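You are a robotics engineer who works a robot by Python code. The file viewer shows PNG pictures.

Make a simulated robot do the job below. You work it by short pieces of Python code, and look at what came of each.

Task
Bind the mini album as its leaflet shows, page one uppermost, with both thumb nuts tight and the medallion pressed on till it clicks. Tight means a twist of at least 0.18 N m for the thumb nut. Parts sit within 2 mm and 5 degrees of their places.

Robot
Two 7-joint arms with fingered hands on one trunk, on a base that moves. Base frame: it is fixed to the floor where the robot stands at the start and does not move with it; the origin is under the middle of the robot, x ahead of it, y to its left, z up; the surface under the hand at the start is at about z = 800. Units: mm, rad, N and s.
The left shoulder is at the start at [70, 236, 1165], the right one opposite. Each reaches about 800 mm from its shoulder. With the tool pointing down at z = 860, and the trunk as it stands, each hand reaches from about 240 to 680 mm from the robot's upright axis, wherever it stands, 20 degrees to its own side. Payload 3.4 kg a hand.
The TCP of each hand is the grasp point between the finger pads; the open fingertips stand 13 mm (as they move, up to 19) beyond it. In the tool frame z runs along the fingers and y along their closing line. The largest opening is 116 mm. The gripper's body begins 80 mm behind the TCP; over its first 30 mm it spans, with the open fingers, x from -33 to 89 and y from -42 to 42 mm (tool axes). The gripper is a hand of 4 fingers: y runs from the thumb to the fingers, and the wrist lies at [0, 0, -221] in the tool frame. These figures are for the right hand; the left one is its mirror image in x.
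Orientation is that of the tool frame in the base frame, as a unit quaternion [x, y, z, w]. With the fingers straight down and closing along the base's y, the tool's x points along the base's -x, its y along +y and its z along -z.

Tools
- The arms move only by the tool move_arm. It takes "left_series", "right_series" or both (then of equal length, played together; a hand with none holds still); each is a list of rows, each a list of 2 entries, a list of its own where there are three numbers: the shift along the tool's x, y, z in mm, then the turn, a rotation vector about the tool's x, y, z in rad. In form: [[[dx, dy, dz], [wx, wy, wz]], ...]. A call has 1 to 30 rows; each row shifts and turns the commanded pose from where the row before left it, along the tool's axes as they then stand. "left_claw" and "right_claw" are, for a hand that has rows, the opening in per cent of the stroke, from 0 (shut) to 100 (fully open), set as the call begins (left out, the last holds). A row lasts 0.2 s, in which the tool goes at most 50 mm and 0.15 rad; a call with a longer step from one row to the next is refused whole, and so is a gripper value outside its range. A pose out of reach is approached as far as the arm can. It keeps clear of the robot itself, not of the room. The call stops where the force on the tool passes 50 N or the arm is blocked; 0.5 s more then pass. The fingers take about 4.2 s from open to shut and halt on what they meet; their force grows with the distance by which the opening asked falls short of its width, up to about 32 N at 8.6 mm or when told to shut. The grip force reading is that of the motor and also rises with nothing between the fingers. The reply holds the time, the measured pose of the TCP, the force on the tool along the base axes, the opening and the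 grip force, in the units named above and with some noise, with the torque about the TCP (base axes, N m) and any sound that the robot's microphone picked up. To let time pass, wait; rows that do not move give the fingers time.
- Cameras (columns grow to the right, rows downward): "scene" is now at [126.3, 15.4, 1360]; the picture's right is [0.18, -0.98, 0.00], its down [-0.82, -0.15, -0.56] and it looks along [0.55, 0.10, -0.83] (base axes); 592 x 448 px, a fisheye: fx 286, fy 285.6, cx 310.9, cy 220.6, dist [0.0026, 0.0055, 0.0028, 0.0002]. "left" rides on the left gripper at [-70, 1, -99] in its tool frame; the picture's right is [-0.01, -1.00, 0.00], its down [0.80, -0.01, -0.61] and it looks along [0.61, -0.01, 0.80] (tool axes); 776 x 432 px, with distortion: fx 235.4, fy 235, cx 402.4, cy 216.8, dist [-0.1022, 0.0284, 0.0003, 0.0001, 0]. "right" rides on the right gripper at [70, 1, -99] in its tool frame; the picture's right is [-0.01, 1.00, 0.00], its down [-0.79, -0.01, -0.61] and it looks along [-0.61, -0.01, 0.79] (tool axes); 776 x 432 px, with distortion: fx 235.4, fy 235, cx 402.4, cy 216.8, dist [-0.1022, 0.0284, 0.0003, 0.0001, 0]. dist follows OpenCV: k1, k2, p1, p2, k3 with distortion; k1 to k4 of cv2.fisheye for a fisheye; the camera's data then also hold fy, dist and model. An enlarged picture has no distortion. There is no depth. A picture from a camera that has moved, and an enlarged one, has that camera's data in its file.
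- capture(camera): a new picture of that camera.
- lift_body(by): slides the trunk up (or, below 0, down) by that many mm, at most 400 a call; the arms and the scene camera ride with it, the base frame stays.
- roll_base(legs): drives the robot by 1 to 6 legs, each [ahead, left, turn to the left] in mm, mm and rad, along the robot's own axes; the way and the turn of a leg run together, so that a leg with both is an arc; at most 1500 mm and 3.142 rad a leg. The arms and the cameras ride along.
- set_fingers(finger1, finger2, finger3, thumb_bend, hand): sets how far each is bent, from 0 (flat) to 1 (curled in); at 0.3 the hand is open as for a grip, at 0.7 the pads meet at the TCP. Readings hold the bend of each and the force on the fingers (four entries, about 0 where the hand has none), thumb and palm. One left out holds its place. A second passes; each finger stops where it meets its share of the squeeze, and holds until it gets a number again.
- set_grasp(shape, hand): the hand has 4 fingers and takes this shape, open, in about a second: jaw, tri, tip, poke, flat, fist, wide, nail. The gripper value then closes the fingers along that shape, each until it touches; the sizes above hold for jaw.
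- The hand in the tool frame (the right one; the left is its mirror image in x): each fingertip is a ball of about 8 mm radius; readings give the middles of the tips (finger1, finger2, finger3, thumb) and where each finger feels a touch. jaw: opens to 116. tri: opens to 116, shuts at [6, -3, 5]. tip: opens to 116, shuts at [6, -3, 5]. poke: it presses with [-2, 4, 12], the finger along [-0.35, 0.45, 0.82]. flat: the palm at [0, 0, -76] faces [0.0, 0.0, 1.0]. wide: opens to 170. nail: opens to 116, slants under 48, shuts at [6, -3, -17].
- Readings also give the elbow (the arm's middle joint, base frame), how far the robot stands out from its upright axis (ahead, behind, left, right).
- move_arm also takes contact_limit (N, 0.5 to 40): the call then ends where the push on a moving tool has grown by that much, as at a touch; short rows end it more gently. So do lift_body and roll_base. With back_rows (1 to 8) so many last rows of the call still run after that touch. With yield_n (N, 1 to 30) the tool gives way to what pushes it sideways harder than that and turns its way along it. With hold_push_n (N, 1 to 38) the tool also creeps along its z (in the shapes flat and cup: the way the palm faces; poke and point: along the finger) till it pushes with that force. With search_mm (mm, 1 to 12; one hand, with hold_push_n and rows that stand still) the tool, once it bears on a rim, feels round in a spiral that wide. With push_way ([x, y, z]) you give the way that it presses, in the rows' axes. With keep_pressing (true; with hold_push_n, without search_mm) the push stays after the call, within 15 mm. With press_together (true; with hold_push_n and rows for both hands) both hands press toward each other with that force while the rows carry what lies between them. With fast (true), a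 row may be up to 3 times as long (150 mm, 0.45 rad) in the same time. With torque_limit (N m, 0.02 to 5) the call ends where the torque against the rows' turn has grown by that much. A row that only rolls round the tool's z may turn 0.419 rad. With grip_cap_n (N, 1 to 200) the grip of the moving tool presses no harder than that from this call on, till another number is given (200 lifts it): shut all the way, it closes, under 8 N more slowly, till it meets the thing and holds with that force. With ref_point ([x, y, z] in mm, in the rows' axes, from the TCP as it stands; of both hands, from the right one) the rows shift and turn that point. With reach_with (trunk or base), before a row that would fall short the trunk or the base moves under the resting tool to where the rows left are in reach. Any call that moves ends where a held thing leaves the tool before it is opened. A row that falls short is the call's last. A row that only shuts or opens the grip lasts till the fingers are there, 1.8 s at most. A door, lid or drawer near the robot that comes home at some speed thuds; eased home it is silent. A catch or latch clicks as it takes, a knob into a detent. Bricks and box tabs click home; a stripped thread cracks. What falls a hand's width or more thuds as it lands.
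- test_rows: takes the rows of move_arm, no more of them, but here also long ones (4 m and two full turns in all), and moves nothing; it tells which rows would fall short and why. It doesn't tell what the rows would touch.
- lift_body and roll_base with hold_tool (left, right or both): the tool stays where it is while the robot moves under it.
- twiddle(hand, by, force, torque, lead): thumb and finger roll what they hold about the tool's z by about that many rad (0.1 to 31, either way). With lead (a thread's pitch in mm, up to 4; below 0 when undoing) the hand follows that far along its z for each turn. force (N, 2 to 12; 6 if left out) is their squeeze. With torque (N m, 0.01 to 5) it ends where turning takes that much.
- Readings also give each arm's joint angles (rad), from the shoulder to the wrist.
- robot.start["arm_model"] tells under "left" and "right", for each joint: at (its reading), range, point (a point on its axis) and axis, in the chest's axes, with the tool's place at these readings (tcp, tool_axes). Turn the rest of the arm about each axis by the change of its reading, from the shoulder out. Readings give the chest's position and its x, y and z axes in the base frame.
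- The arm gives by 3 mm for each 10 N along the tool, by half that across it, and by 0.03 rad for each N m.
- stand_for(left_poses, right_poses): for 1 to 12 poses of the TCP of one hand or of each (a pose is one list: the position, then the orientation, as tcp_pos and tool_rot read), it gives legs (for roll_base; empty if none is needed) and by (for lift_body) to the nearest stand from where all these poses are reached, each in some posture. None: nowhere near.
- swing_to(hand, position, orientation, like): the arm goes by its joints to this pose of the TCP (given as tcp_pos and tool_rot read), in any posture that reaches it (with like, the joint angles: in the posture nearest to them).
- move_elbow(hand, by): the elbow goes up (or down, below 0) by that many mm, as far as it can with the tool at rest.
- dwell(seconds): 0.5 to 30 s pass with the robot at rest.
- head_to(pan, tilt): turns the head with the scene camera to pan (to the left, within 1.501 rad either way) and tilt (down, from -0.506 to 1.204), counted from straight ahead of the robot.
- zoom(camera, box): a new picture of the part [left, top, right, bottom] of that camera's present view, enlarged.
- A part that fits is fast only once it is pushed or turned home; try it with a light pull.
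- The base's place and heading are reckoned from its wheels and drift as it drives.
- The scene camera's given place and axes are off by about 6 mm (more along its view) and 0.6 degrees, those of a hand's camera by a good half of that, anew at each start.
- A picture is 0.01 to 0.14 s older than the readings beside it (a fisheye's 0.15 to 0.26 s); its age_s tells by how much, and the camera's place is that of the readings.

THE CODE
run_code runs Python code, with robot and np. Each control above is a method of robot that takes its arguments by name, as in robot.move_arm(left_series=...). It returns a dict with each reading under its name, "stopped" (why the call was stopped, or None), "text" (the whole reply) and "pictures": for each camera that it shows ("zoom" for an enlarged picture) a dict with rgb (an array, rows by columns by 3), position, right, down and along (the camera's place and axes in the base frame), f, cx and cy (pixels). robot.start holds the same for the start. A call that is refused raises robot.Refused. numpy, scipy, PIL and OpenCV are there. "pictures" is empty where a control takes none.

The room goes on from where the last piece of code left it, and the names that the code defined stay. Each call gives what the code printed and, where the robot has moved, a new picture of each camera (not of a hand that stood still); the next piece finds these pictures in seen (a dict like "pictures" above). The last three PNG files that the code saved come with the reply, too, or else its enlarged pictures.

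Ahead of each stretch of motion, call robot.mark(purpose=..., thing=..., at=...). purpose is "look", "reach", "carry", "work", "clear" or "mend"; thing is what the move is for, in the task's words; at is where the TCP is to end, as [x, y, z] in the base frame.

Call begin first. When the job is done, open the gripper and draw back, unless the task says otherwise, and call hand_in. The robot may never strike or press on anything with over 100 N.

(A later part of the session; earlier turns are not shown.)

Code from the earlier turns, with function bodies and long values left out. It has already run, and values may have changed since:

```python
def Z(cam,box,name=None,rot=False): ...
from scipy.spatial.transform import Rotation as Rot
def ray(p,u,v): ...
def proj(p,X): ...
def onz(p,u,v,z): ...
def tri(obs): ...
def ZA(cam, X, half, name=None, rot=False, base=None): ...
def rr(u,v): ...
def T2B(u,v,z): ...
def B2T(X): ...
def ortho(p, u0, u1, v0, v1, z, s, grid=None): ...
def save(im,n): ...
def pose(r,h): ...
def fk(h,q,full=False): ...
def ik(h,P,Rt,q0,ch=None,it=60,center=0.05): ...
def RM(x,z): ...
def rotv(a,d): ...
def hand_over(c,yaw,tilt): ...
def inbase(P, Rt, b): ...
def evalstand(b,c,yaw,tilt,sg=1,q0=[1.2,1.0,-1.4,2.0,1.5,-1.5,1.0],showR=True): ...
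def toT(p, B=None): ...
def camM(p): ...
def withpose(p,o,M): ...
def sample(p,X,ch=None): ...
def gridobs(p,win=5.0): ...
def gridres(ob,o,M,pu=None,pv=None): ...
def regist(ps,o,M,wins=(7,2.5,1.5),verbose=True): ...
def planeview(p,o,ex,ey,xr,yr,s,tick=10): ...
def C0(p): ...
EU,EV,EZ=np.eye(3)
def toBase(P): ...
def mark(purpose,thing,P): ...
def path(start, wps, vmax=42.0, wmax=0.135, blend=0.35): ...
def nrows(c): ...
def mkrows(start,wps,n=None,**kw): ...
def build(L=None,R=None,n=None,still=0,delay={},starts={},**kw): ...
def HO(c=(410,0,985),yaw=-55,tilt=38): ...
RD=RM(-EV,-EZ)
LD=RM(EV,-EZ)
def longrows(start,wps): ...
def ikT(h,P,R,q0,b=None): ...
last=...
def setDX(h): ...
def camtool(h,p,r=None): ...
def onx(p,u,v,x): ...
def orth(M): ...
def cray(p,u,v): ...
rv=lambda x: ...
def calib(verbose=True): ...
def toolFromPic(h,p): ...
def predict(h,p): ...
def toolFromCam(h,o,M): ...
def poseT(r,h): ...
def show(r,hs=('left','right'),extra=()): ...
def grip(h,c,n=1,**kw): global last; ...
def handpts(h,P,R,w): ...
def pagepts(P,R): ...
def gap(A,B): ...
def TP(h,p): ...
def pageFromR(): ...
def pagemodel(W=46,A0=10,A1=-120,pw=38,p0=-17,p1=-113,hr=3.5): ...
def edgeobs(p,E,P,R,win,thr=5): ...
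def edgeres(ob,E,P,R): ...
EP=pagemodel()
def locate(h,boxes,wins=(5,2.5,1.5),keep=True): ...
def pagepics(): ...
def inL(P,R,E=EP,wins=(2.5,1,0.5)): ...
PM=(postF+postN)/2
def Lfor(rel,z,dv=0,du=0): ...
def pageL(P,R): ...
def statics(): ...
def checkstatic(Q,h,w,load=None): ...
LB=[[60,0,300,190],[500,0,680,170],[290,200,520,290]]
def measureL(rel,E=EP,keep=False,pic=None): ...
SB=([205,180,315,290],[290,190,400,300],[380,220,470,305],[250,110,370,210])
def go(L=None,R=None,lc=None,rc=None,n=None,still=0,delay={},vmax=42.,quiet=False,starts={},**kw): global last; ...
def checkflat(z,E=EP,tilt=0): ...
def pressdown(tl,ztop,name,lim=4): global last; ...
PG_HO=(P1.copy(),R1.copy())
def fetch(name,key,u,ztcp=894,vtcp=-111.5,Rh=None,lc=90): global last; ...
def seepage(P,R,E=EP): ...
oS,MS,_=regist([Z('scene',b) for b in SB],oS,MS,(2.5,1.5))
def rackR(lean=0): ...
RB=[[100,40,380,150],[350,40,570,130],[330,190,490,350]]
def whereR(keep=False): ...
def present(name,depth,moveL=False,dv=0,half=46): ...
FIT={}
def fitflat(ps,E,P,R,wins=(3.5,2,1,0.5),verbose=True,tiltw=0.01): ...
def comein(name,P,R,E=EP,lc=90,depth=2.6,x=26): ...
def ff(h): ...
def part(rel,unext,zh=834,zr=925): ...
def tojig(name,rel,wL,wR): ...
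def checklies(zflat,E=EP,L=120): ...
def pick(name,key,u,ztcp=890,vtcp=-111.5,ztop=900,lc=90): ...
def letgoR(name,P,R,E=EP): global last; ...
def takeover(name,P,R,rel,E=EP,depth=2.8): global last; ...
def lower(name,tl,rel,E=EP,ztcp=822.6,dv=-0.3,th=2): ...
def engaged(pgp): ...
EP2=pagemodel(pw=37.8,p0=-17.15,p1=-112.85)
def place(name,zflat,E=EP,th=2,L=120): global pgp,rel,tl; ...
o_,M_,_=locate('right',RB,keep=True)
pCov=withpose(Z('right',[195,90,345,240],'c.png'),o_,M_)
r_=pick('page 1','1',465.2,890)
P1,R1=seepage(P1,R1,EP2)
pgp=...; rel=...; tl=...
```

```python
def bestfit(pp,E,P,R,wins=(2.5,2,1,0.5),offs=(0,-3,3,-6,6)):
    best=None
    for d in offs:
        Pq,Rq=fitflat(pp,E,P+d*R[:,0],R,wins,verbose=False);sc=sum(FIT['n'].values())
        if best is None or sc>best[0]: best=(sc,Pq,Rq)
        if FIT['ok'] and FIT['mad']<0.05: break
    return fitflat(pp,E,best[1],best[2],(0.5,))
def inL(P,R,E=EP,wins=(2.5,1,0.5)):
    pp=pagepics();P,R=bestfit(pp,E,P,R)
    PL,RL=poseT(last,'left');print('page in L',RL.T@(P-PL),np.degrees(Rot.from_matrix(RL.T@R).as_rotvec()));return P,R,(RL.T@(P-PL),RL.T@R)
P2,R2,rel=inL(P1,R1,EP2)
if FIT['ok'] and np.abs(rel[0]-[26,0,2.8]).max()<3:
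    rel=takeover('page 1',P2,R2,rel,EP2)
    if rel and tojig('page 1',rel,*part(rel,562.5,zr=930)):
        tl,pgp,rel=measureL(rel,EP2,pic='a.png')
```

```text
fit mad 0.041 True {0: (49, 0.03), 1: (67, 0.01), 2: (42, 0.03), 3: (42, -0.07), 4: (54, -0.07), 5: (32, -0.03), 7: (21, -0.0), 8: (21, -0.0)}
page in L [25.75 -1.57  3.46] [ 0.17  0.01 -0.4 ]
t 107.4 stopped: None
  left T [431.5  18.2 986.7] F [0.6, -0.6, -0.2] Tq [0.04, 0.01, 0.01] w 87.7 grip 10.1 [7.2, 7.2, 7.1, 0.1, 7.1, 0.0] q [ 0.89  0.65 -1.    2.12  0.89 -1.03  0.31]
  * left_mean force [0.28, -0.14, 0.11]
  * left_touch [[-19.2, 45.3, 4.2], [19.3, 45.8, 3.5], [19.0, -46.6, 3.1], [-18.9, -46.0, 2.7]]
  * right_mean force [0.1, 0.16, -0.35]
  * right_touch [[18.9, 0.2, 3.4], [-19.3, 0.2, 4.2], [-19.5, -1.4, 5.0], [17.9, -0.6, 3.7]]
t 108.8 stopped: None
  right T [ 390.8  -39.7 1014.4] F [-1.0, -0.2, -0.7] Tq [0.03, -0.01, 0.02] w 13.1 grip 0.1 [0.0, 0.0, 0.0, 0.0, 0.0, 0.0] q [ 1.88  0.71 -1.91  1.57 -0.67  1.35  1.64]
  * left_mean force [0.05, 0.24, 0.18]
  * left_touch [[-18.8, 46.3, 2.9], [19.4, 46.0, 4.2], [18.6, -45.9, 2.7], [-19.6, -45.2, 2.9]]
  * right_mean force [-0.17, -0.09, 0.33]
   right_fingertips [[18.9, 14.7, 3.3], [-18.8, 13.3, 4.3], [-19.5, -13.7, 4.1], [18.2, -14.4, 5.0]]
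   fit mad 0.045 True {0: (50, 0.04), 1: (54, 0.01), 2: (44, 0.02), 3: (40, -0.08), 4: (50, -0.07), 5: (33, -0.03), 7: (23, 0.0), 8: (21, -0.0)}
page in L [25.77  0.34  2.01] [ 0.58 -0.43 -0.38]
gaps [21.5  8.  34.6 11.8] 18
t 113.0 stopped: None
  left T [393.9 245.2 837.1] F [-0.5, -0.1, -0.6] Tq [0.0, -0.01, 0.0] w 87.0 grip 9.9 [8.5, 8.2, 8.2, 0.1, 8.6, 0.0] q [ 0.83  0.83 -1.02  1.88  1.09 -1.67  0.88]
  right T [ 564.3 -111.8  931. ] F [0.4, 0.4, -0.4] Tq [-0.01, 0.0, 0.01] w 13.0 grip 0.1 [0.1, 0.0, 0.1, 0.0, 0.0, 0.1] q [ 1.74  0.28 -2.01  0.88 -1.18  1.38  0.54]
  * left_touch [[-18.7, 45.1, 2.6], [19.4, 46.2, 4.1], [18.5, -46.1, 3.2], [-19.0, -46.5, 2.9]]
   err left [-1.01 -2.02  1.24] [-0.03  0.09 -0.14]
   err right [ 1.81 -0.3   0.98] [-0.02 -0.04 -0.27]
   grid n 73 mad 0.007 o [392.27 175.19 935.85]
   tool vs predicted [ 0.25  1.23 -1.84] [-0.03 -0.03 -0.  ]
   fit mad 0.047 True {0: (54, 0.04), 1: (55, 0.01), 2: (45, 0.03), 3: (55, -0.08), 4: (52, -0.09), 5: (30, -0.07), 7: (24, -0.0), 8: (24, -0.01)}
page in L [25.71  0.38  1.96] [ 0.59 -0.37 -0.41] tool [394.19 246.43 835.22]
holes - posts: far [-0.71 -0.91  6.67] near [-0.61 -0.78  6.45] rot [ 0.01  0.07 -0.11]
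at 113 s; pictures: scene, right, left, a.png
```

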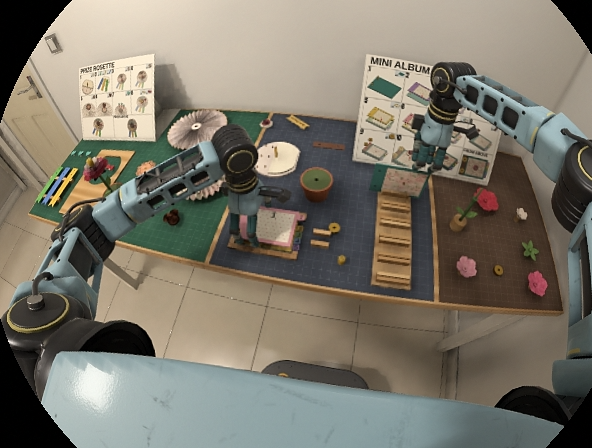

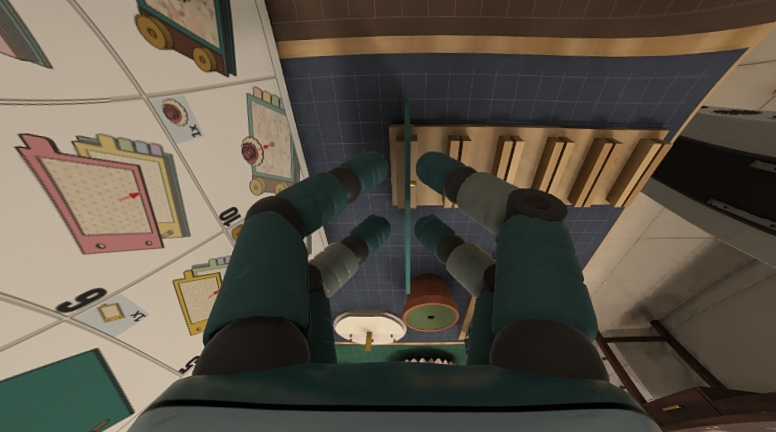

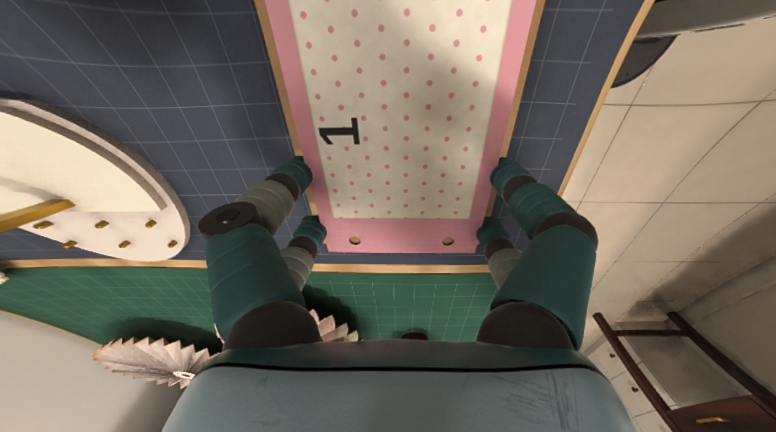

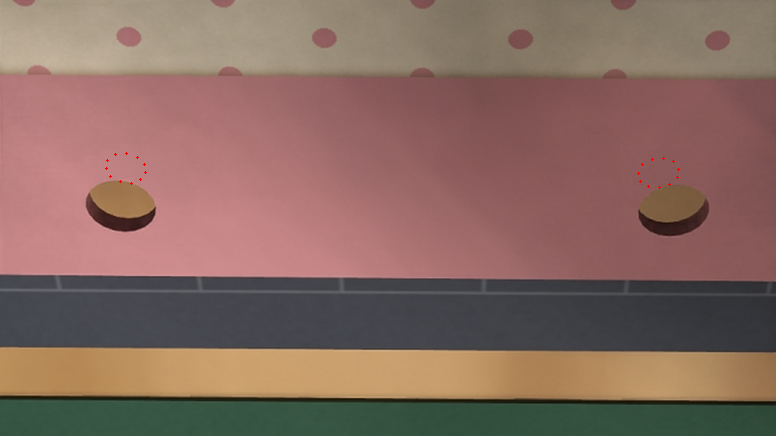

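```python
res_=place('page 1',813,EP2)
oS,MS,_=regist([Z('scene',b) for b in SB],oS,MS,(2.5,1.5))
pc=withpose(Z('scene',[362,150,440,205]),oS,MS)
o_,M_,_=locate('right',[[280,40,500,150],[450,30,720,160],[330,190,490,350]],keep=True)
pe=withpose(Z('right',[360,90,460,300]),o_,M_);pe2=withpose(Z('right',[380,160,440,210]),o_,M_)
a=planeview(pc,(559.8,-19,857),-EV,-EZ,(-20,135),(-55,55),5);b=planeview(pCov,(559.8,-19,857),-EV,-EZ,(-20,135),(-55,55),5)
save(np.vstack([np.hstack([a,b]),np.hstack([pe['rgb'],pe2['rgb']])[:,:1550]]),'c.png')
```

```text
t 114.6 stopped: None
  left T [394.6 248.2 822.5] F [-0.3, -1.0, -0.2] Tq [0.02, -0.01, 0.02] w 87.0 grip 10.2 [8.5, 8.3, 8.1, 0.1, 8.5, 0.1] q [ 0.81  0.82 -1.03  1.86  1.07 -1.64  0.87]
  * left_touch [[-19.2, 46.0, 3.1], [19.1, 46.2, 3.7], [19.0, -46.0, 3.2], [-18.8, -46.0, 3.2]]
   err left [-0.31  1.22  0.1 ] [ 0.02  0.08 -0.02]
   grid n 59 mad 0.009 o [392.92 176.44 923.47]
   tool vs predicted [ 0.25 -0.47  0.33] [ 0.01 -0.04 -0.04]
   fit mad 0.045 True {0: (54, 0.03), 1: (57, 0.02), 2: (45, 0.01), 3: (53, -0.07), 4: (52, -0.08), 5: (30, -0.06), 7: (20, 0.01), 8: (16, 0.02)}
page in L [25.68  0.37  1.93] [ 0.57 -0.35 -0.4 ] tool [394.83 247.73 822.86]
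holes - posts: far [-0.09  0.38 -5.62] near [ 0.01  0.46 -5.9 ] rot [ 0.05  0.02 -0.07]
   grid n 642 mad 0.068 o [  74.69   56.93 1368.93]
   grid n 198 mad 0.030 o [ 561.29 -180.34 1025.65]
   tool vs predicted [-1.04 -1.62 -1.86] [-0.02 -0.1  -0.04]
at 115 s; pictures: scene, left, b.png, c.png
```

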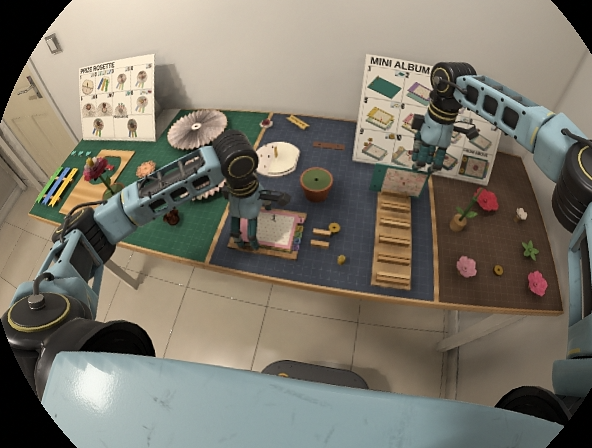

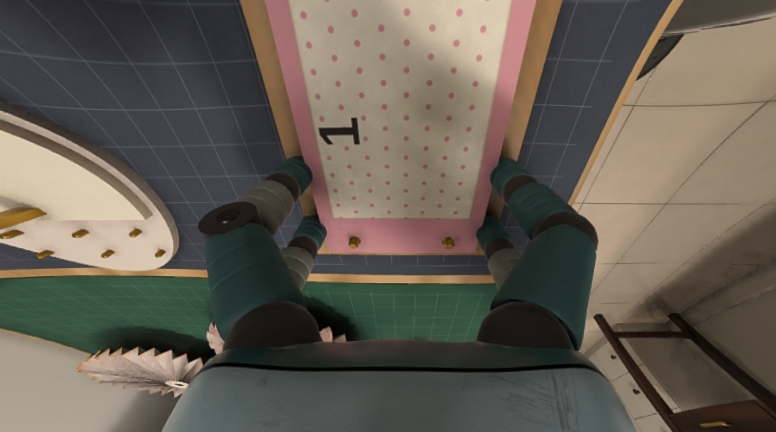

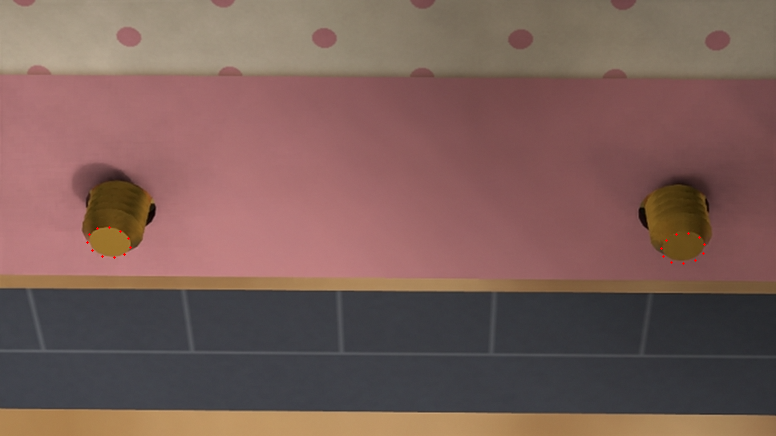

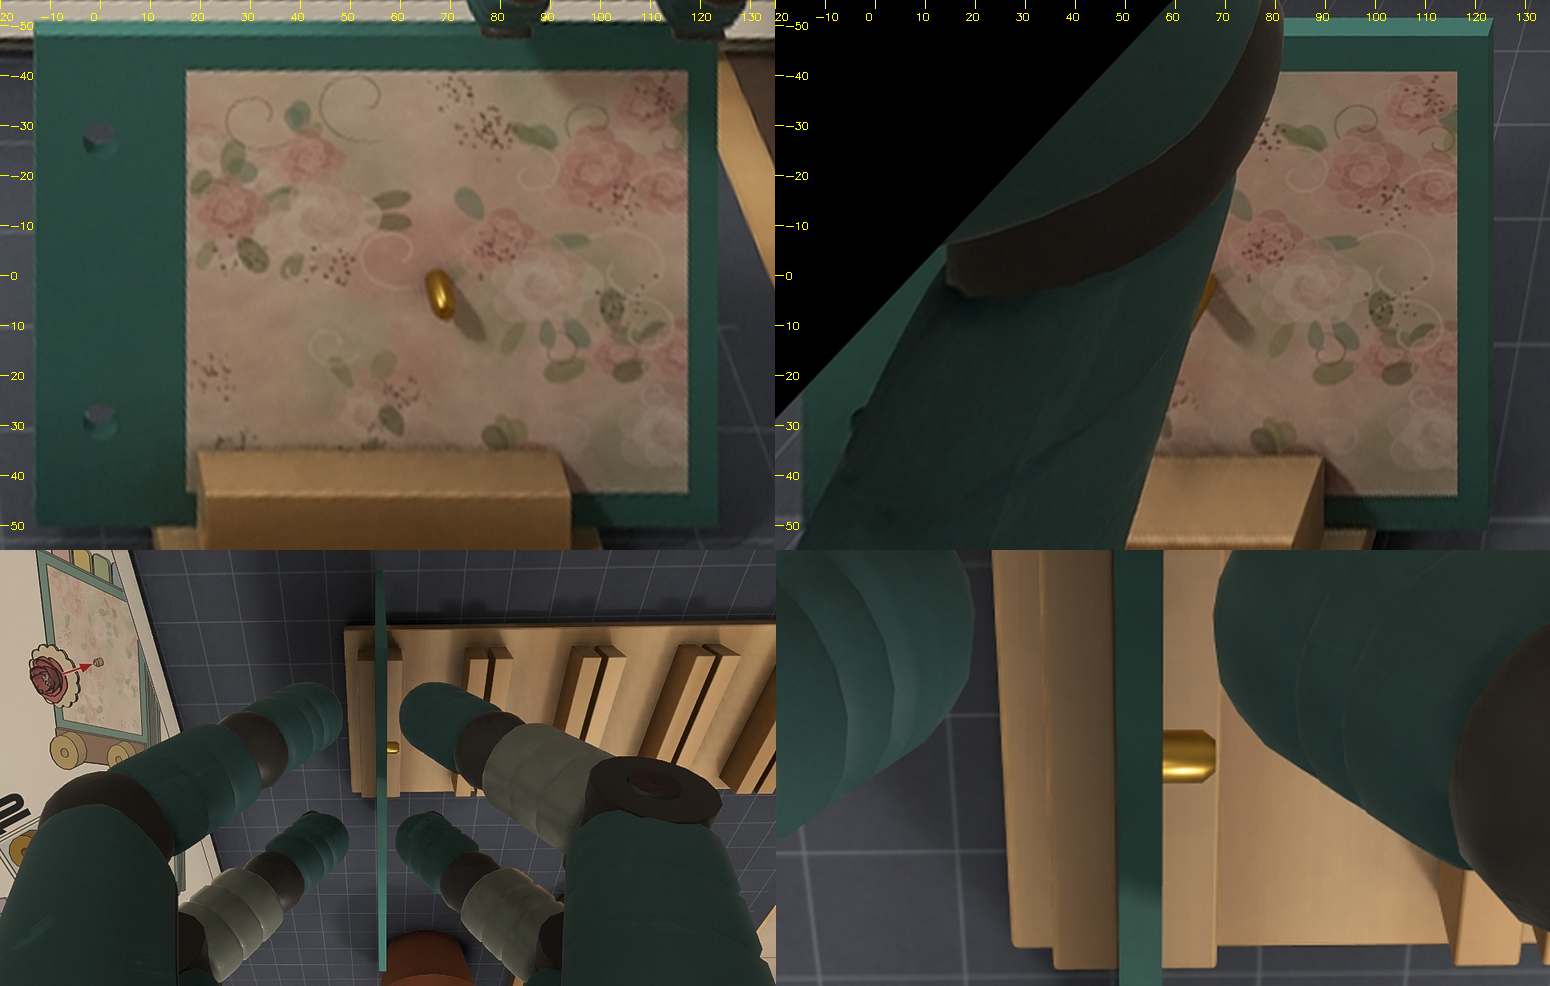

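```python
mark('carry','page 1',tl[0]+[0,-0.8,0])
go(L=[(tl[0]+[0,-0.8,0],tl[1])],starts={'left':tl},n=1,quiet=True)
mark('clear','page 1',tl[0]);grip('left',96);tl,P,R=checklies(813,EP2)
for uv in [(380,25),(382,418)]: print(onz(pe,*uv,906))
for uv in [(360,98),(401,98)]: print(onz(pe,*uv,822))
for uv in [(387,180),(387,232),(440,206)]: print(onz(pe2,*uv,857))
```

```text
t 116.1 stopped: None
  left T [394.6 247.9 822.5] F [-0.4, 0.1, 0.3] Tq [-0.02, 0.02, 0.02] w 112.1 grip 0.0 [0.1, 0.0, 0.0, 0.0, 0.1, 0.0] q [ 0.81  0.82 -1.03  1.86  1.07 -1.64  0.87]
  * left_mean force [0.34, -0.13, -0.09]
  * right_mean force [-0.12, -0.26, -0.03]
   left_fingertips [[-19.1, 64.1, 4.6], [19.2, 64.3, 5.4], [19.0, -64.2, 5.2], [-19.2, -63.8, 4.4]]
   grid n 59 mad 0.009 o [393.   175.94 923.18]
   tool vs predicted [ 0.38 -0.78  0.04] [ 0.01 -0.03 -0.04]
lies at [  0.43  -0.5  813.06] [ 0.04 -0.02  0.05] 355 True
[ 560.58 -158.04  906.  ]
[560.5   -7.74 906.  ]
[ 568.74 -114.29  822.  ]
[ 551.28 -114.05  822.  ]
[557.73 -88.46 857.  ]
[557.71 -82.89 857.  ]
[552.72 -85.64 857.  ]
at 116 s; pictures: scene, left, a.png
```

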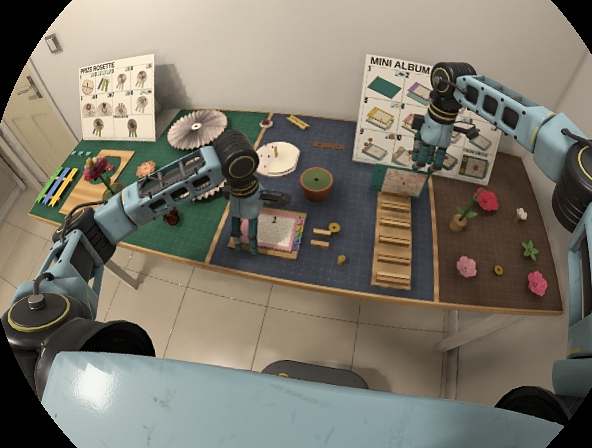

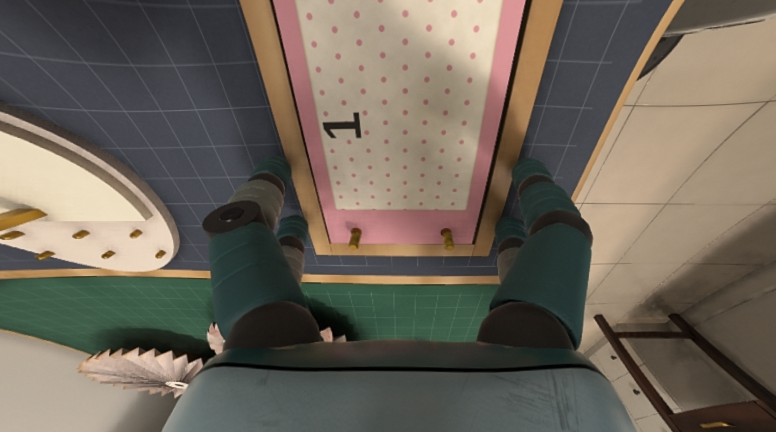

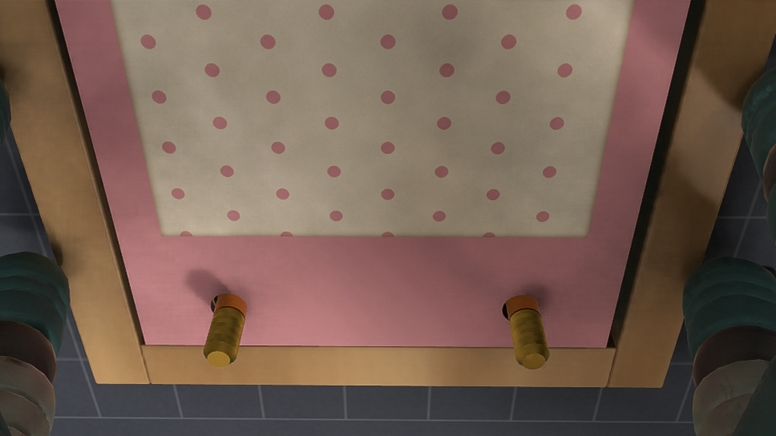

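```python
RB=[[280,40,500,150],[450,30,720,160],[330,190,490,350]]
EC=pagemodel(W=49,A0=13,A1=-123,pw=42,p0=-17,p1=-117)
r_=pick('front cover','c',560.5,896,vtcp=-114,ztop=906,lc=96)
if r_ and present('front cover',r_[0],True,r_[1]+2.5,half=49):
    P1,R1=seepage(np.array([455.5,31,986.5]),PG_HO[1],EC)
```

```text
grid n 200 mad 0.030 o [ 561.34 -180.26 1025.63]
   tool vs predicted [-1.01 -1.54 -1.88] [-0.03 -0.09 -0.04]
R [ 562.97 -113.15  929.5 ] [-0.05 -0.14 -0.32]
t 117.6 stopped: None
  left T [395.  241.6 865.5] F [-1.0, -0.2, 0.1] Tq [0.0, -0.01, 0.02] w 111.8 grip 0.1 [0.1, 0.0, 0.0, 0.0, 0.0, 0.0] q [ 0.89  0.82 -1.    1.9   1.15 -1.74  0.92]
  right T [ 561.7 -112.4  896.1] F [0.9, -0.8, 0.4] Tq [-0.02, 0.02, 0.03] w 13.0 grip 0.0 [0.0, 0.0, 0.1, 0.0, 0.0, 0.1] q [ 1.69  0.28 -2.03  0.88 -1.21  1.32  0.54]
   err left [ 0.04 -0.59  0.46] [0.16 0.01 0.12]
   err right [1.18 1.6  0.1 ] [-0.09  0.06  0.22]
t 119.3 stopped: None
  right T [ 561.1 -113.3  897. ] F [-0.5, -0.3, -0.1] Tq [0.0, 0.02, 0.02] w 0.1 grip 16.4 [15.7, 15.0, 14.6, 0.1, 16.1, 0.0] q [ 1.69  0.28 -2.03  0.89 -1.21  1.32  0.54]
  * left_mean force [0.07, 0.06, -0.06]
  * right_mean force [0.45, 0.06, 0.28]
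  * right_touch [[18.5, 3.1, 4.9], [-19.0, 2.3, 3.3], [-18.6, -0.7, 4.1], [18.1, 0.2, 4.0]]
   right_fingertips [[18.2, 8.0, 5.4], [-18.9, 6.7, 3.9], [-18.9, -6.0, 4.3], [17.8, -4.5, 4.3]]
   grid n 154 mad 0.040 o [ 559.62 -180.76  991.33]
   tool vs predicted [-0.72 -0.36 -1.8 ] [ 0.04 -0.02 -0.  ]
R [ 560.38 -113.67  895.17] [-0.07  0.02  0.2 ]
t 120.9 stopped: None
  right T [ 561.8 -112.4  917. ] F [-0.3, 0.4, -0.3] Tq [-0.03, -0.01, 0.01] w 0.1 grip 16.4 [16.0, 14.9, 14.7, 0.1, 16.0, 0.0] q [ 1.72  0.29 -2.02  0.9  -1.2   1.35  0.54]
  * right_touch [[19.0, 2.8, 4.5], [-18.1, 2.2, 3.6], [-19.1, -1.0, 3.7], [18.0, -0.1, 4.4]]
   err right [1.42 1.26 1.85] [-0.   -0.17  0.04]
gaps [42.4 12.4 84.5]
t 124.2 stopped: None
  left T [ 408.7   53.8 1021. ] F [0.0, 0.1, 0.2] Tq [-0.01, 0.01, 0.0] w 111.8 grip 0.0 [0.1, 0.0, 0.0, 0.0, 0.1, 0.0] q [ 0.86  0.78 -0.87  2.26  1.03 -1.09  0.29]
  right T [ 390.7  -45.5 1015.3] F [0.4, 0.1, -0.5] Tq [-0.01, 0.01, -0.01] w 0.1 grip 15.8 [16.4, 14.7, 14.8, 0.0, 16.5, 0.0] q [ 1.88  0.72 -1.91  1.57 -0.67  1.35  1.64]
  * right_touch [[18.6, 2.6, 4.3], [-18.7, 1.8, 4.5], [-18.8, -1.4, 4.6], [17.7, -0.4, 4.0]]
   err left [ 0.29  0.5  -0.19] [ 0.04 -0.1   0.21]
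   err right [-0.04 -2.97 -0.2 ] [-0.01  0.1   0.1 ]
   fit mad 0.057 True {0: (53, 0.02), 1: (86, -0.02), 2: (80, -0.0), 3: (55, 0.01), 4: (67, 0.02), 5: (81, 0.05), 7: (40, -0.0), 8: (37, 0.01)}
page [455.3   29.02 986.15] [0.35 0.21 0.2 ]
at 124 s; pictures: scene, right, left, b.png
```

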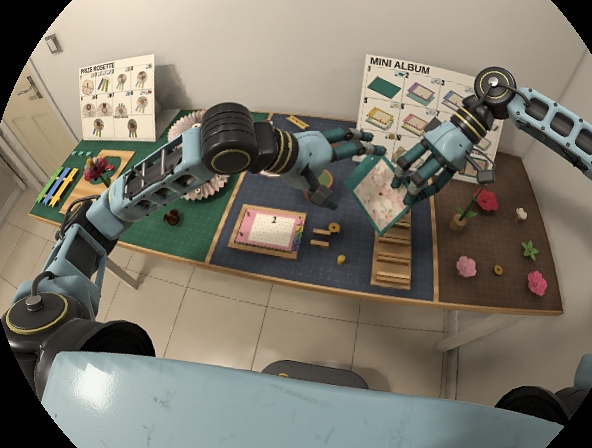

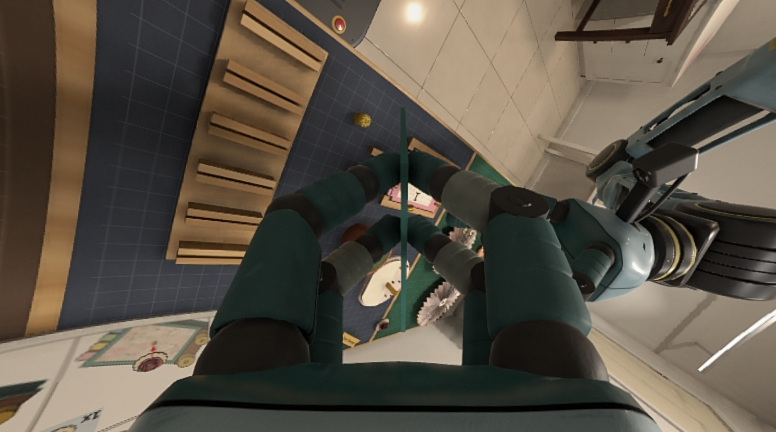

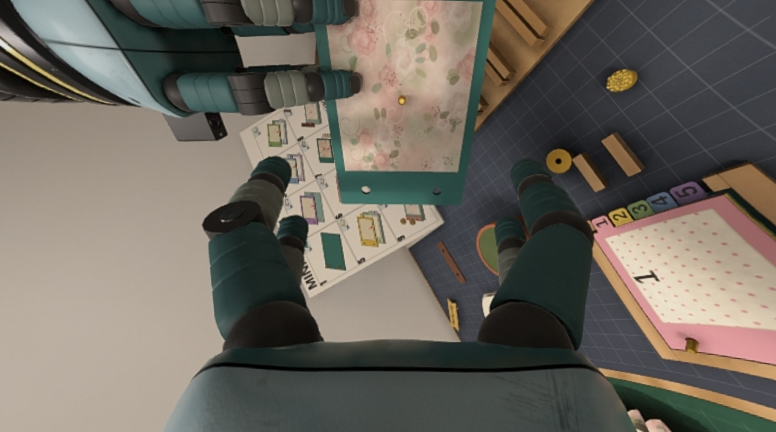

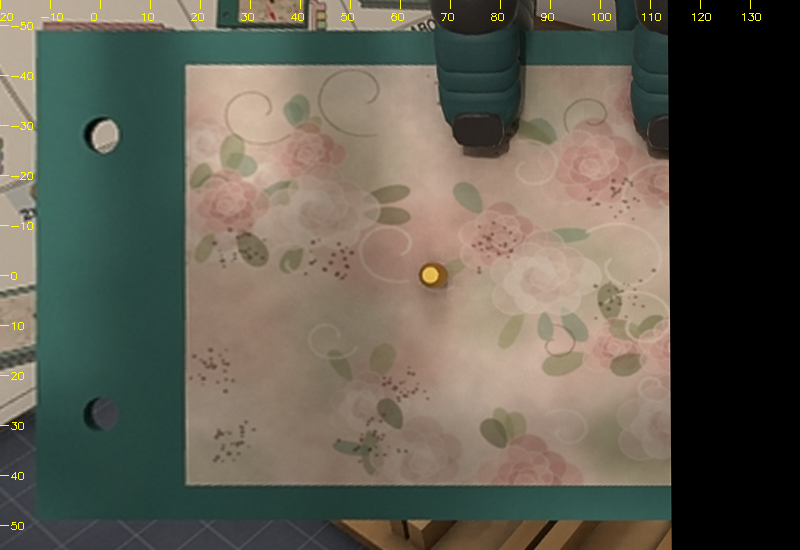

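```python
P2,R2,rel=comein('front cover',P1,R1,EC,lc=96,depth=2.3,x=27)
if FIT['ok'] and np.abs(rel[0]-[27,0,2.3]).max()<3.5:
    rel=takeover('front cover',P2,R2,rel,EC,depth=2.3)
    if rel:
        wL,wR=part(rel,None,zh=835)
        wR=wR+[((380,-260,985),RD),((379,-352,885),RD,35)]
        if tojig('front cover',rel,wL,wR):
            tl,pgp,rel=measureL(rel,EC,pic='a.png')
```

```text
t 125.7 stopped: None
  left T [432.1  14.4 987.6] F [0.5, 0.2, 0.5] Tq [-0.01, 0.02, -0.02] w 111.8 grip 0.0 [0.1, 0.0, 0.0, 0.0, 0.0, 0.0] q [ 0.85  0.63 -0.96  2.11  0.9  -1.05  0.28]
  * right_touch [[19.2, 2.8, 3.8], [-18.8, 1.8, 3.8], [-19.3, -1.3, 4.2], [18.1, 0.7, 4.7]]
   err left [ 0.1  -0.81 -0.1 ] [-0.45 -0.08  0.15]
   fit mad 0.032 True {0: (56, -0.02), 1: (70, -0.01), 2: (46, -0.0), 3: (49, 0.04), 4: (55, 0.03), 5: (41, 0.03), 7: (22, -0.02), 8: (22, -0.01)}
page in L [27.68  0.27  0.53] [0.79 0.14 0.43]
t 127.3 stopped: None
  left T [432.5  15.3 989. ] F [-0.1, 0.5, 0.1] Tq [0.03, -0.04, -0.06] w 93.4 grip 9.6 [8.9, 8.8, 8.2, 0.0, 10.3, 0.0] q [ 0.85  0.63 -0.96  2.11  0.9  -1.05  0.27]
  * left_mean force [0.12, 0.29, -0.12]
  * left_touch [[-18.9, 48.9, 4.3], [18.7, 49.4, 3.9], [18.9, -49.2, 1.8], [-18.7, -48.1, 2.7]]
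  * right_mean force [0.01, -0.35, 0.41]
  * right_touch [[19.0, 1.7, 4.2], [-18.3, 2.1, 4.4], [-19.3, -2.0, 3.5], [18.5, -1.1, 3.7]]
t 128.8 stopped: None
  right T [ 390.2  -44.5 1015.3] F [-0.9, 0.5, -0.6] Tq [-0.01, -0.04, -0.01] w 12.7 grip 0.0 [0.0, 0.0, 0.1, 0.0, 0.0, 0.1] q [ 1.87  0.72 -1.91  1.57 -0.67  1.35  1.63]
  * left_mean force [-0.07, 0.14, -0.07]
  * left_touch [[-18.8, 48.9, 4.7], [18.5, 49.0, 4.2], [19.0, -48.5, 2.3], [-18.9, -49.0, 3.1]]
  * right_mean force [0.12, -0.01, 0.3]
   right_fingertips [[19.0, 14.3, 5.5], [-19.1, 15.0, 4.8], [-19.4, -15.1, 5.4], [17.6, -13.9, 4.5]]
   fit mad 0.036 True {0: (41, -0.02), 1: (57, -0.02), 2: (46, -0.0), 3: (46, 0.02), 4: (55, 0.02), 5: (41, 0.04), 7: (22, -0.02), 8: (22, -0.01)}
page in L [27.12  0.69  1.55] [1.18 0.39 0.63]
gaps [21.2 11.5 32.4 61.5] 18
t 133.2 stopped: None
  left T [393.9 246.5 840.2] F [-0.3, 0.3, 0.1] Tq [0.01, 0.0, -0.03] w 95.5 grip 9.5 [9.1, 9.1, 8.4, 0.0, 10.0, 0.0] q [ 0.79  0.83 -0.96  1.89  1.08 -1.69  0.88]
  right T [ 376.3 -350.5  885.2] F [0.1, 0.6, 0.4] Tq [-0.04, -0.03, 0.0] w 12.6 grip 0.1 [0.1, 0.0, 0.0, 0.1, 0.0, 0.1] q [ 1.93  1.37 -2.14  1.86 -1.57  1.34  0.47]
  * left_touch [[-18.9, 48.3, 4.1], [18.9, 48.4, 3.7], [18.9, -48.7, 2.5], [-18.8, -48.6, 3.1]]
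   err left [-1.13  0.59  3.46] [ 0.25  0.23 -0.3 ]
   err right [-2.68  1.48  0.25] [-0.25  0.02 -0.12]
   grid n 69 mad 0.013 o [392.24 176.8  940.81]
   tool vs predicted [ 0.07  0.68 -0.63] [ 0.01 -0.08  0.03]
   fit mad 0.026 True {0: (53, -0.01), 1: (59, -0.02), 2: (48, -0.0), 3: (56, 0.02), 4: (55, 0.02), 5: (41, 0.03), 7: (23, -0.03), 8: (23, -0.02)}
page in L [27.1   0.74  1.51] [1.15 0.47 0.61] tool [393.99 247.15 839.56]
holes - posts: far [-0.94  1.14 11.21] near [-0.84  1.39 11.03] rot [ 0.33  0.11 -0.25]
at 133 s; pictures: scene, right, left, a.png
```

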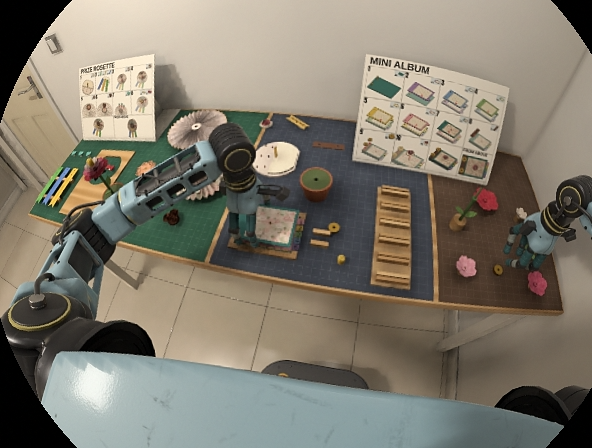

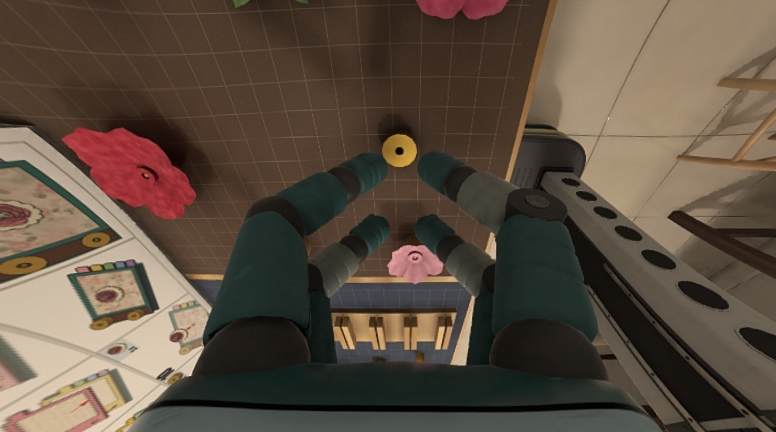

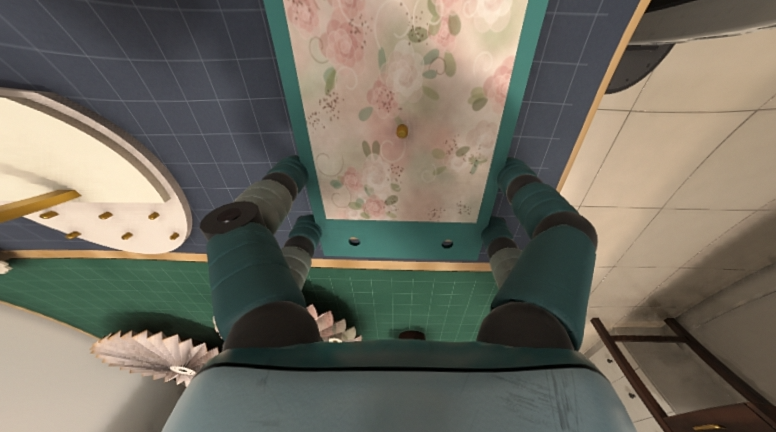

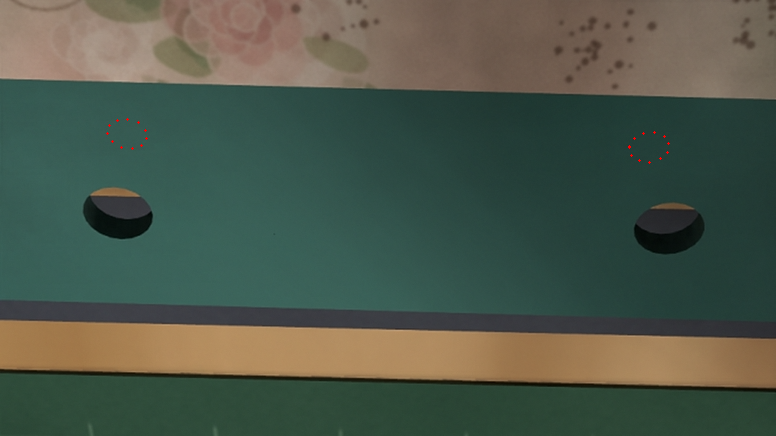

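```python
t=Lfor(rel,831.5,dv=-0.3);mark('carry','front cover',t[0]);go(L=[t],starts={'left':tl},n=3);tl,pgp,rel=measureL(rel,EC)
if np.linalg.norm(pgp[0][:2]-PM[:2]-[0,-0.3])<1.3:
    tl,pgp,rel=lower('front cover',tl,rel,EC,ztcp=823.6,th=3)
    if engaged(pgp):
        mark('clear','front cover',tl[0]);grip('left',95);tl,Pc,Rc=checklies(816,EC,123)
```

```text
t 134.0 stopped: None
  left T [396.2 245.6 832.4] F [-0.3, 0.0, 1.4] Tq [0.04, 0.0, -0.01] w 95.5 grip 10.3 [9.2, 9.1, 8.2, 0.0, 10.0, 0.1] q [ 0.78  0.82 -0.97  1.88  1.07 -1.67  0.88]
  * left_touch [[-18.8, 48.1, 3.2], [18.3, 49.4, 4.2], [18.9, -49.2, 2.5], [-18.7, -48.6, 3.2]]
   err left [ 1.26 -0.   -0.85] [-0.01  0.2   0.2 ]
   grid n 66 mad 0.010 o [393.6  175.2  934.93]
   tool vs predicted [-1.35 -0.49  0.99] [ 0.09 -0.05 -0.13]
   fit mad 0.033 True {0: (54, -0.03), 1: (58, -0.03), 2: (34, 0.01), 3: (56, 0.03), 4: (55, 0.03), 5: (41, 0.03), 7: (24, -0.0), 8: (24, -0.0)}
page in L [27.12  0.75  1.52] [1.17 0.48 0.61] tool [394.9  245.11 833.36]
holes - posts: far [-0.17 -0.74  4.86] near [-0.07 -0.8   4.73] rot [0.09 0.16 0.08]
t 135.1 stopped: None
  left T [394.2 245.7 822.2] F [0.0, -0.2, 0.7] Tq [0.03, 0.07, -0.01] w 95.5 grip 10.2 [9.2, 9.1, 9.4, 0.0, 10.1, 0.0] q [ 0.77  0.82 -0.98  1.87  1.05 -1.65  0.88]
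  * left_touch [[-19.3, 48.8, 4.3], [19.1, 48.6, 4.7], [18.6, -50.9, 4.6], [-19.7, -49.0, 3.1]]
   err left [-0.83  0.1  -1.57] [-0.1   0.22  0.27]
   grid n 63 mad 0.008 o [394.17 176.04 924.99]
   tool vs predicted [ 1.2  -0.08  0.92] [-0.01 -0.13 -0.  ]
   fit mad 0.031 True {0: (54, -0.03), 1: (58, -0.03), 2: (48, -0.02), 3: (56, 0.03), 4: (55, 0.03), 5: (41, 0.02), 7: (15, 0.04), 8: (13, 0.02)}
page in L [27.12  0.75  1.52] [1.15 0.48 0.61] tool [395.35 245.6  823.17]
holes - posts: far [ 0.19 -0.15 -5.38] near [ 0.29 -0.4  -5.6 ] rot [-0.11  0.08  0.27]
t 136.3 stopped: None
  left T [394.1 245.4 822. ] F [0.6, 0.4, -0.3] Tq [0.0, 0.0, 0.0] w 111.5 grip 0.0 [0.0, 0.1, 0.0, 0.0, 0.1, 0.0] q [ 0.77  0.82 -0.98  1.87  1.05 -1.65  0.88]
  * left_mean force [0.03, -0.03, 0.31]
  * right_mean force [-0.07, 0.05, 0.23]
   left_fingertips [[-19.1, 63.0, 4.9], [18.6, 63.6, 5.6], [18.7, -65.1, 4.8], [-18.7, -64.2, 5.0]]
   grid n 61 mad 0.009 o [394.16 175.4  924.49]
   tool vs predicted [ 1.23 -0.41  0.65] [ 0.   -0.11 -0.01]
lies at [  0.34  -0.44 815.64] [-0.08 -0.   -0.01] 375 True
at 136 s; pictures: scene, left, b.png, a.png
```

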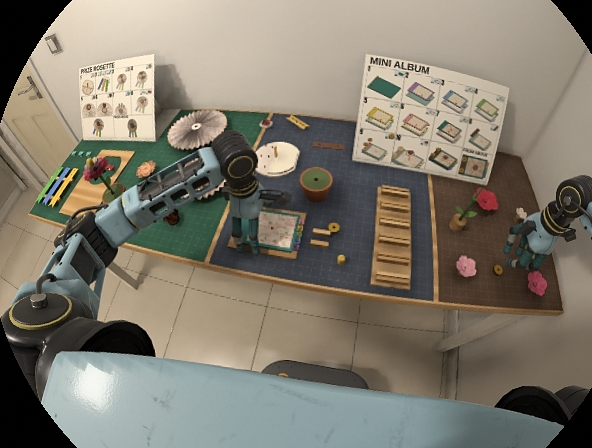

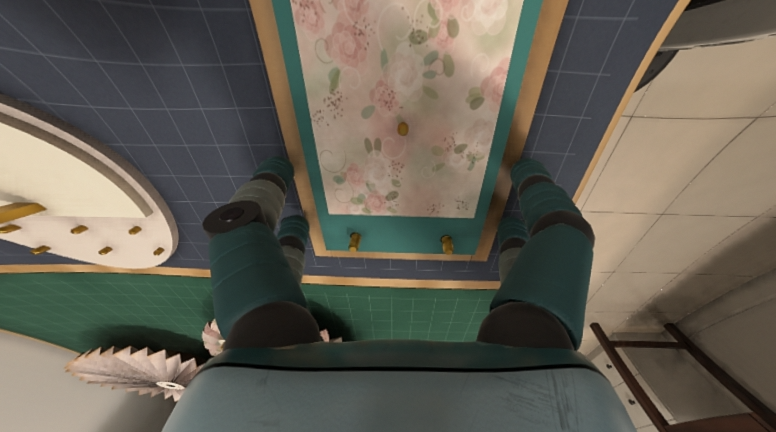

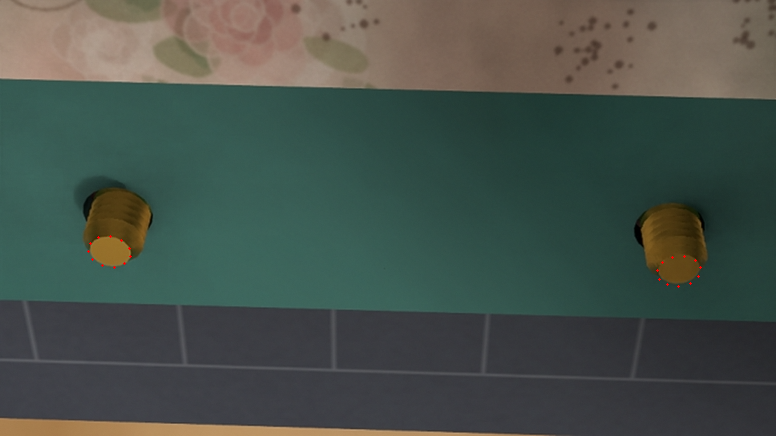

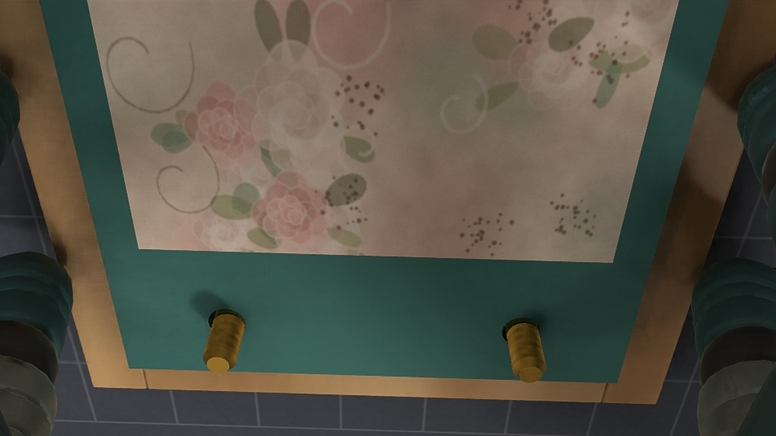

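```python
oL,ML,_=locate('left',LB,keep=True,wins=(4,2,1.2))
pStudL=withpose(Z('left',[375,113,430,144]),oL,ML)
pStudS=withpose(ZA('scene',toBase((395.8,205.6,820)),12),oS,MS)
pN=TP('right',Z('right',[360,128,440,172]))
save(np.hstack([pStudL['rgb'],pStudS['rgb'][78:514]]),'a.png')
save(planeview(pN,(379,-352,812),-EV,-EU,(-20,20),(-20,20),16,5),'b.png')
mark('reach','thumb nut',(379,-352,813))
last=robot.set_grasp(shape='tip',hand='right');show(last,['right'],extra=('right_fingertips','right_bend'))
```

```text
grid n 61 mad 0.008 o [394.16 175.4  924.49]
   tool vs predicted [ 1.23 -0.41  0.65] [ 0.   -0.11 -0.01]
t 137.2 stopped: None
  right T [ 376.3 -350.3  885.4] F [-0.5, 0.2, 0.3] Tq [-0.01, 0.0, 0.01] w 114.7 grip 0.0 [0.0, 0.0, 0.1, 0.0, 0.1, 0.0] q [ 1.93  1.37 -2.14  1.86 -1.57  1.34  0.47]
   right_fingertips [[18.9, 63.6, 4.8], [-19.3, 63.9, 5.0], [-18.8, -63.9, 5.3], [17.6, -65.5, 5.0]]
   right_bend [0.32, 0.31, 0.31, 0.3]
at 137 s; pictures: scene, right, a.png, b.png
```

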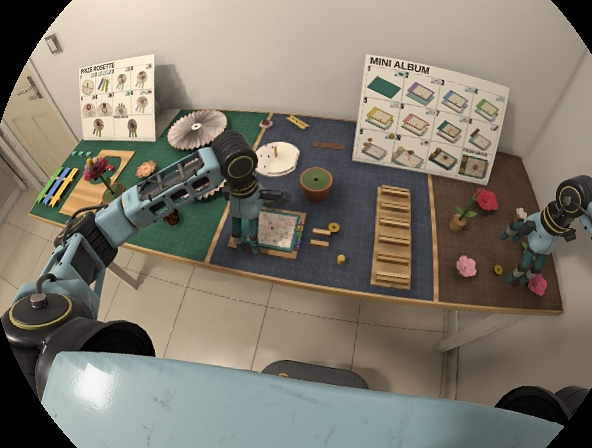

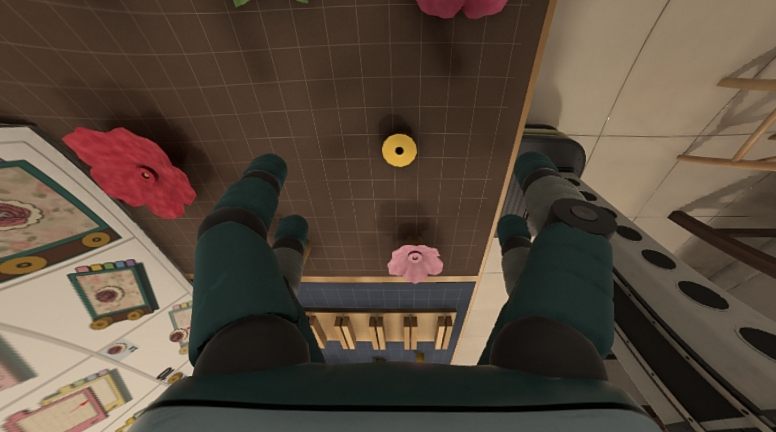

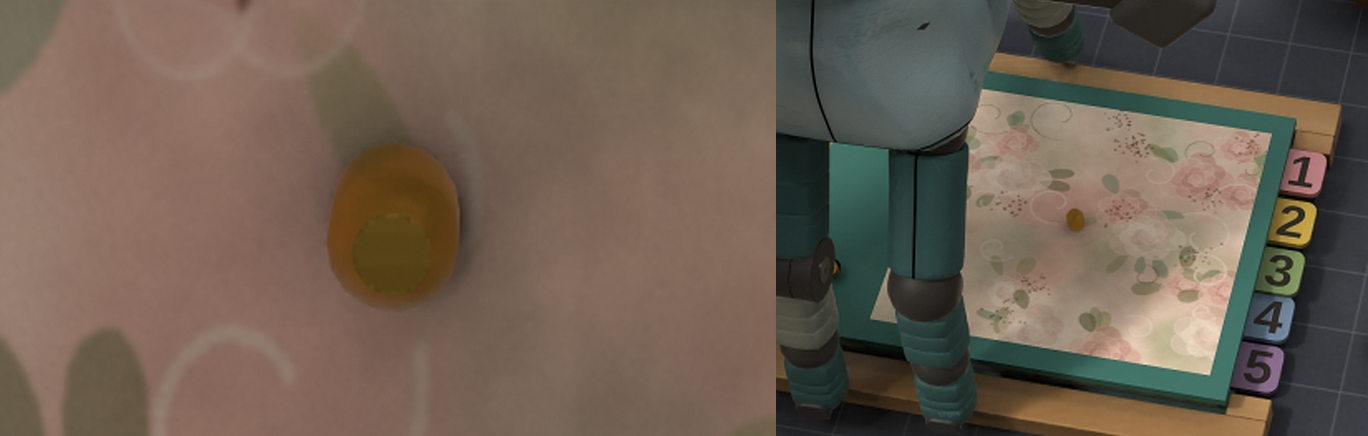

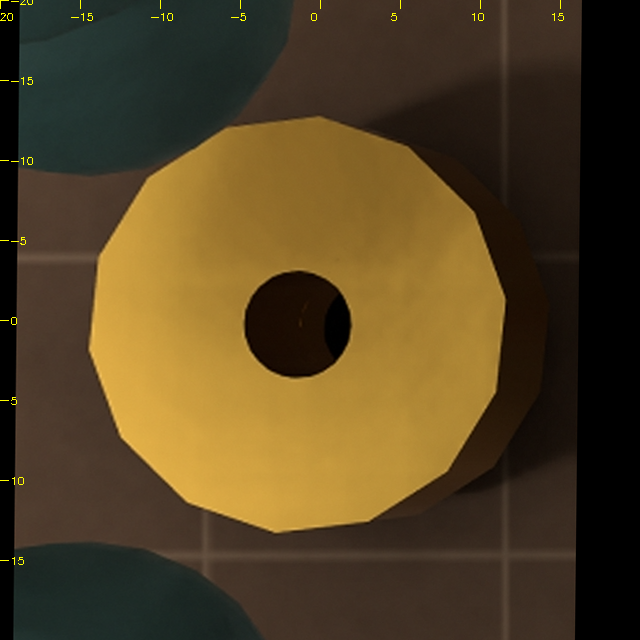

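```python
mark('reach','thumb nut',(376,-345,814))
go(L=[((400,235,915),LD)],R=[((376,-345,848),RD)],rc=33,n=12,starts={'left':tl})
print(last['right_fingertips'],last['right_bend'])
p=Z('scene',[480,200,580,300],'b.png')
```

```text
t 140.1 stopped: None
  left T [399.7 235.2 914. ] F [0.3, 1.0, -0.2] Tq [0.03, 0.02, -0.02] w 110.9 grip 0.1 [0.0, 0.0, 0.0, 0.0, 0.1, 0.0] q [ 1.    0.81 -0.98  1.91  1.24 -1.83  0.94]
  right T [ 378.5 -347.   848.9] F [0.6, -0.2, 0.2] Tq [0.01, 0.01, 0.02] w 37.9 grip 0.1 [0.0, 0.0, 0.0, 0.0, 0.0, 0.0] q [ 1.84  1.33 -2.17  1.83 -1.6   1.23  0.49]
   err left [-0.29  0.16 -1.01] [-0.06 -0.31 -0.15]
   err right [ 2.54 -2.01  0.93] [-0.26 -0.07 -0.21]
[[19.0, 26.8, 5.2], [-19.5, 27.2, 5.1], [-19.1, -27.1, 5.9], [18.5, -27.0, 5.0]] [0.57, 0.57, 0.57, 0.57]
at 140 s; pictures: scene, right, left, b.png
```

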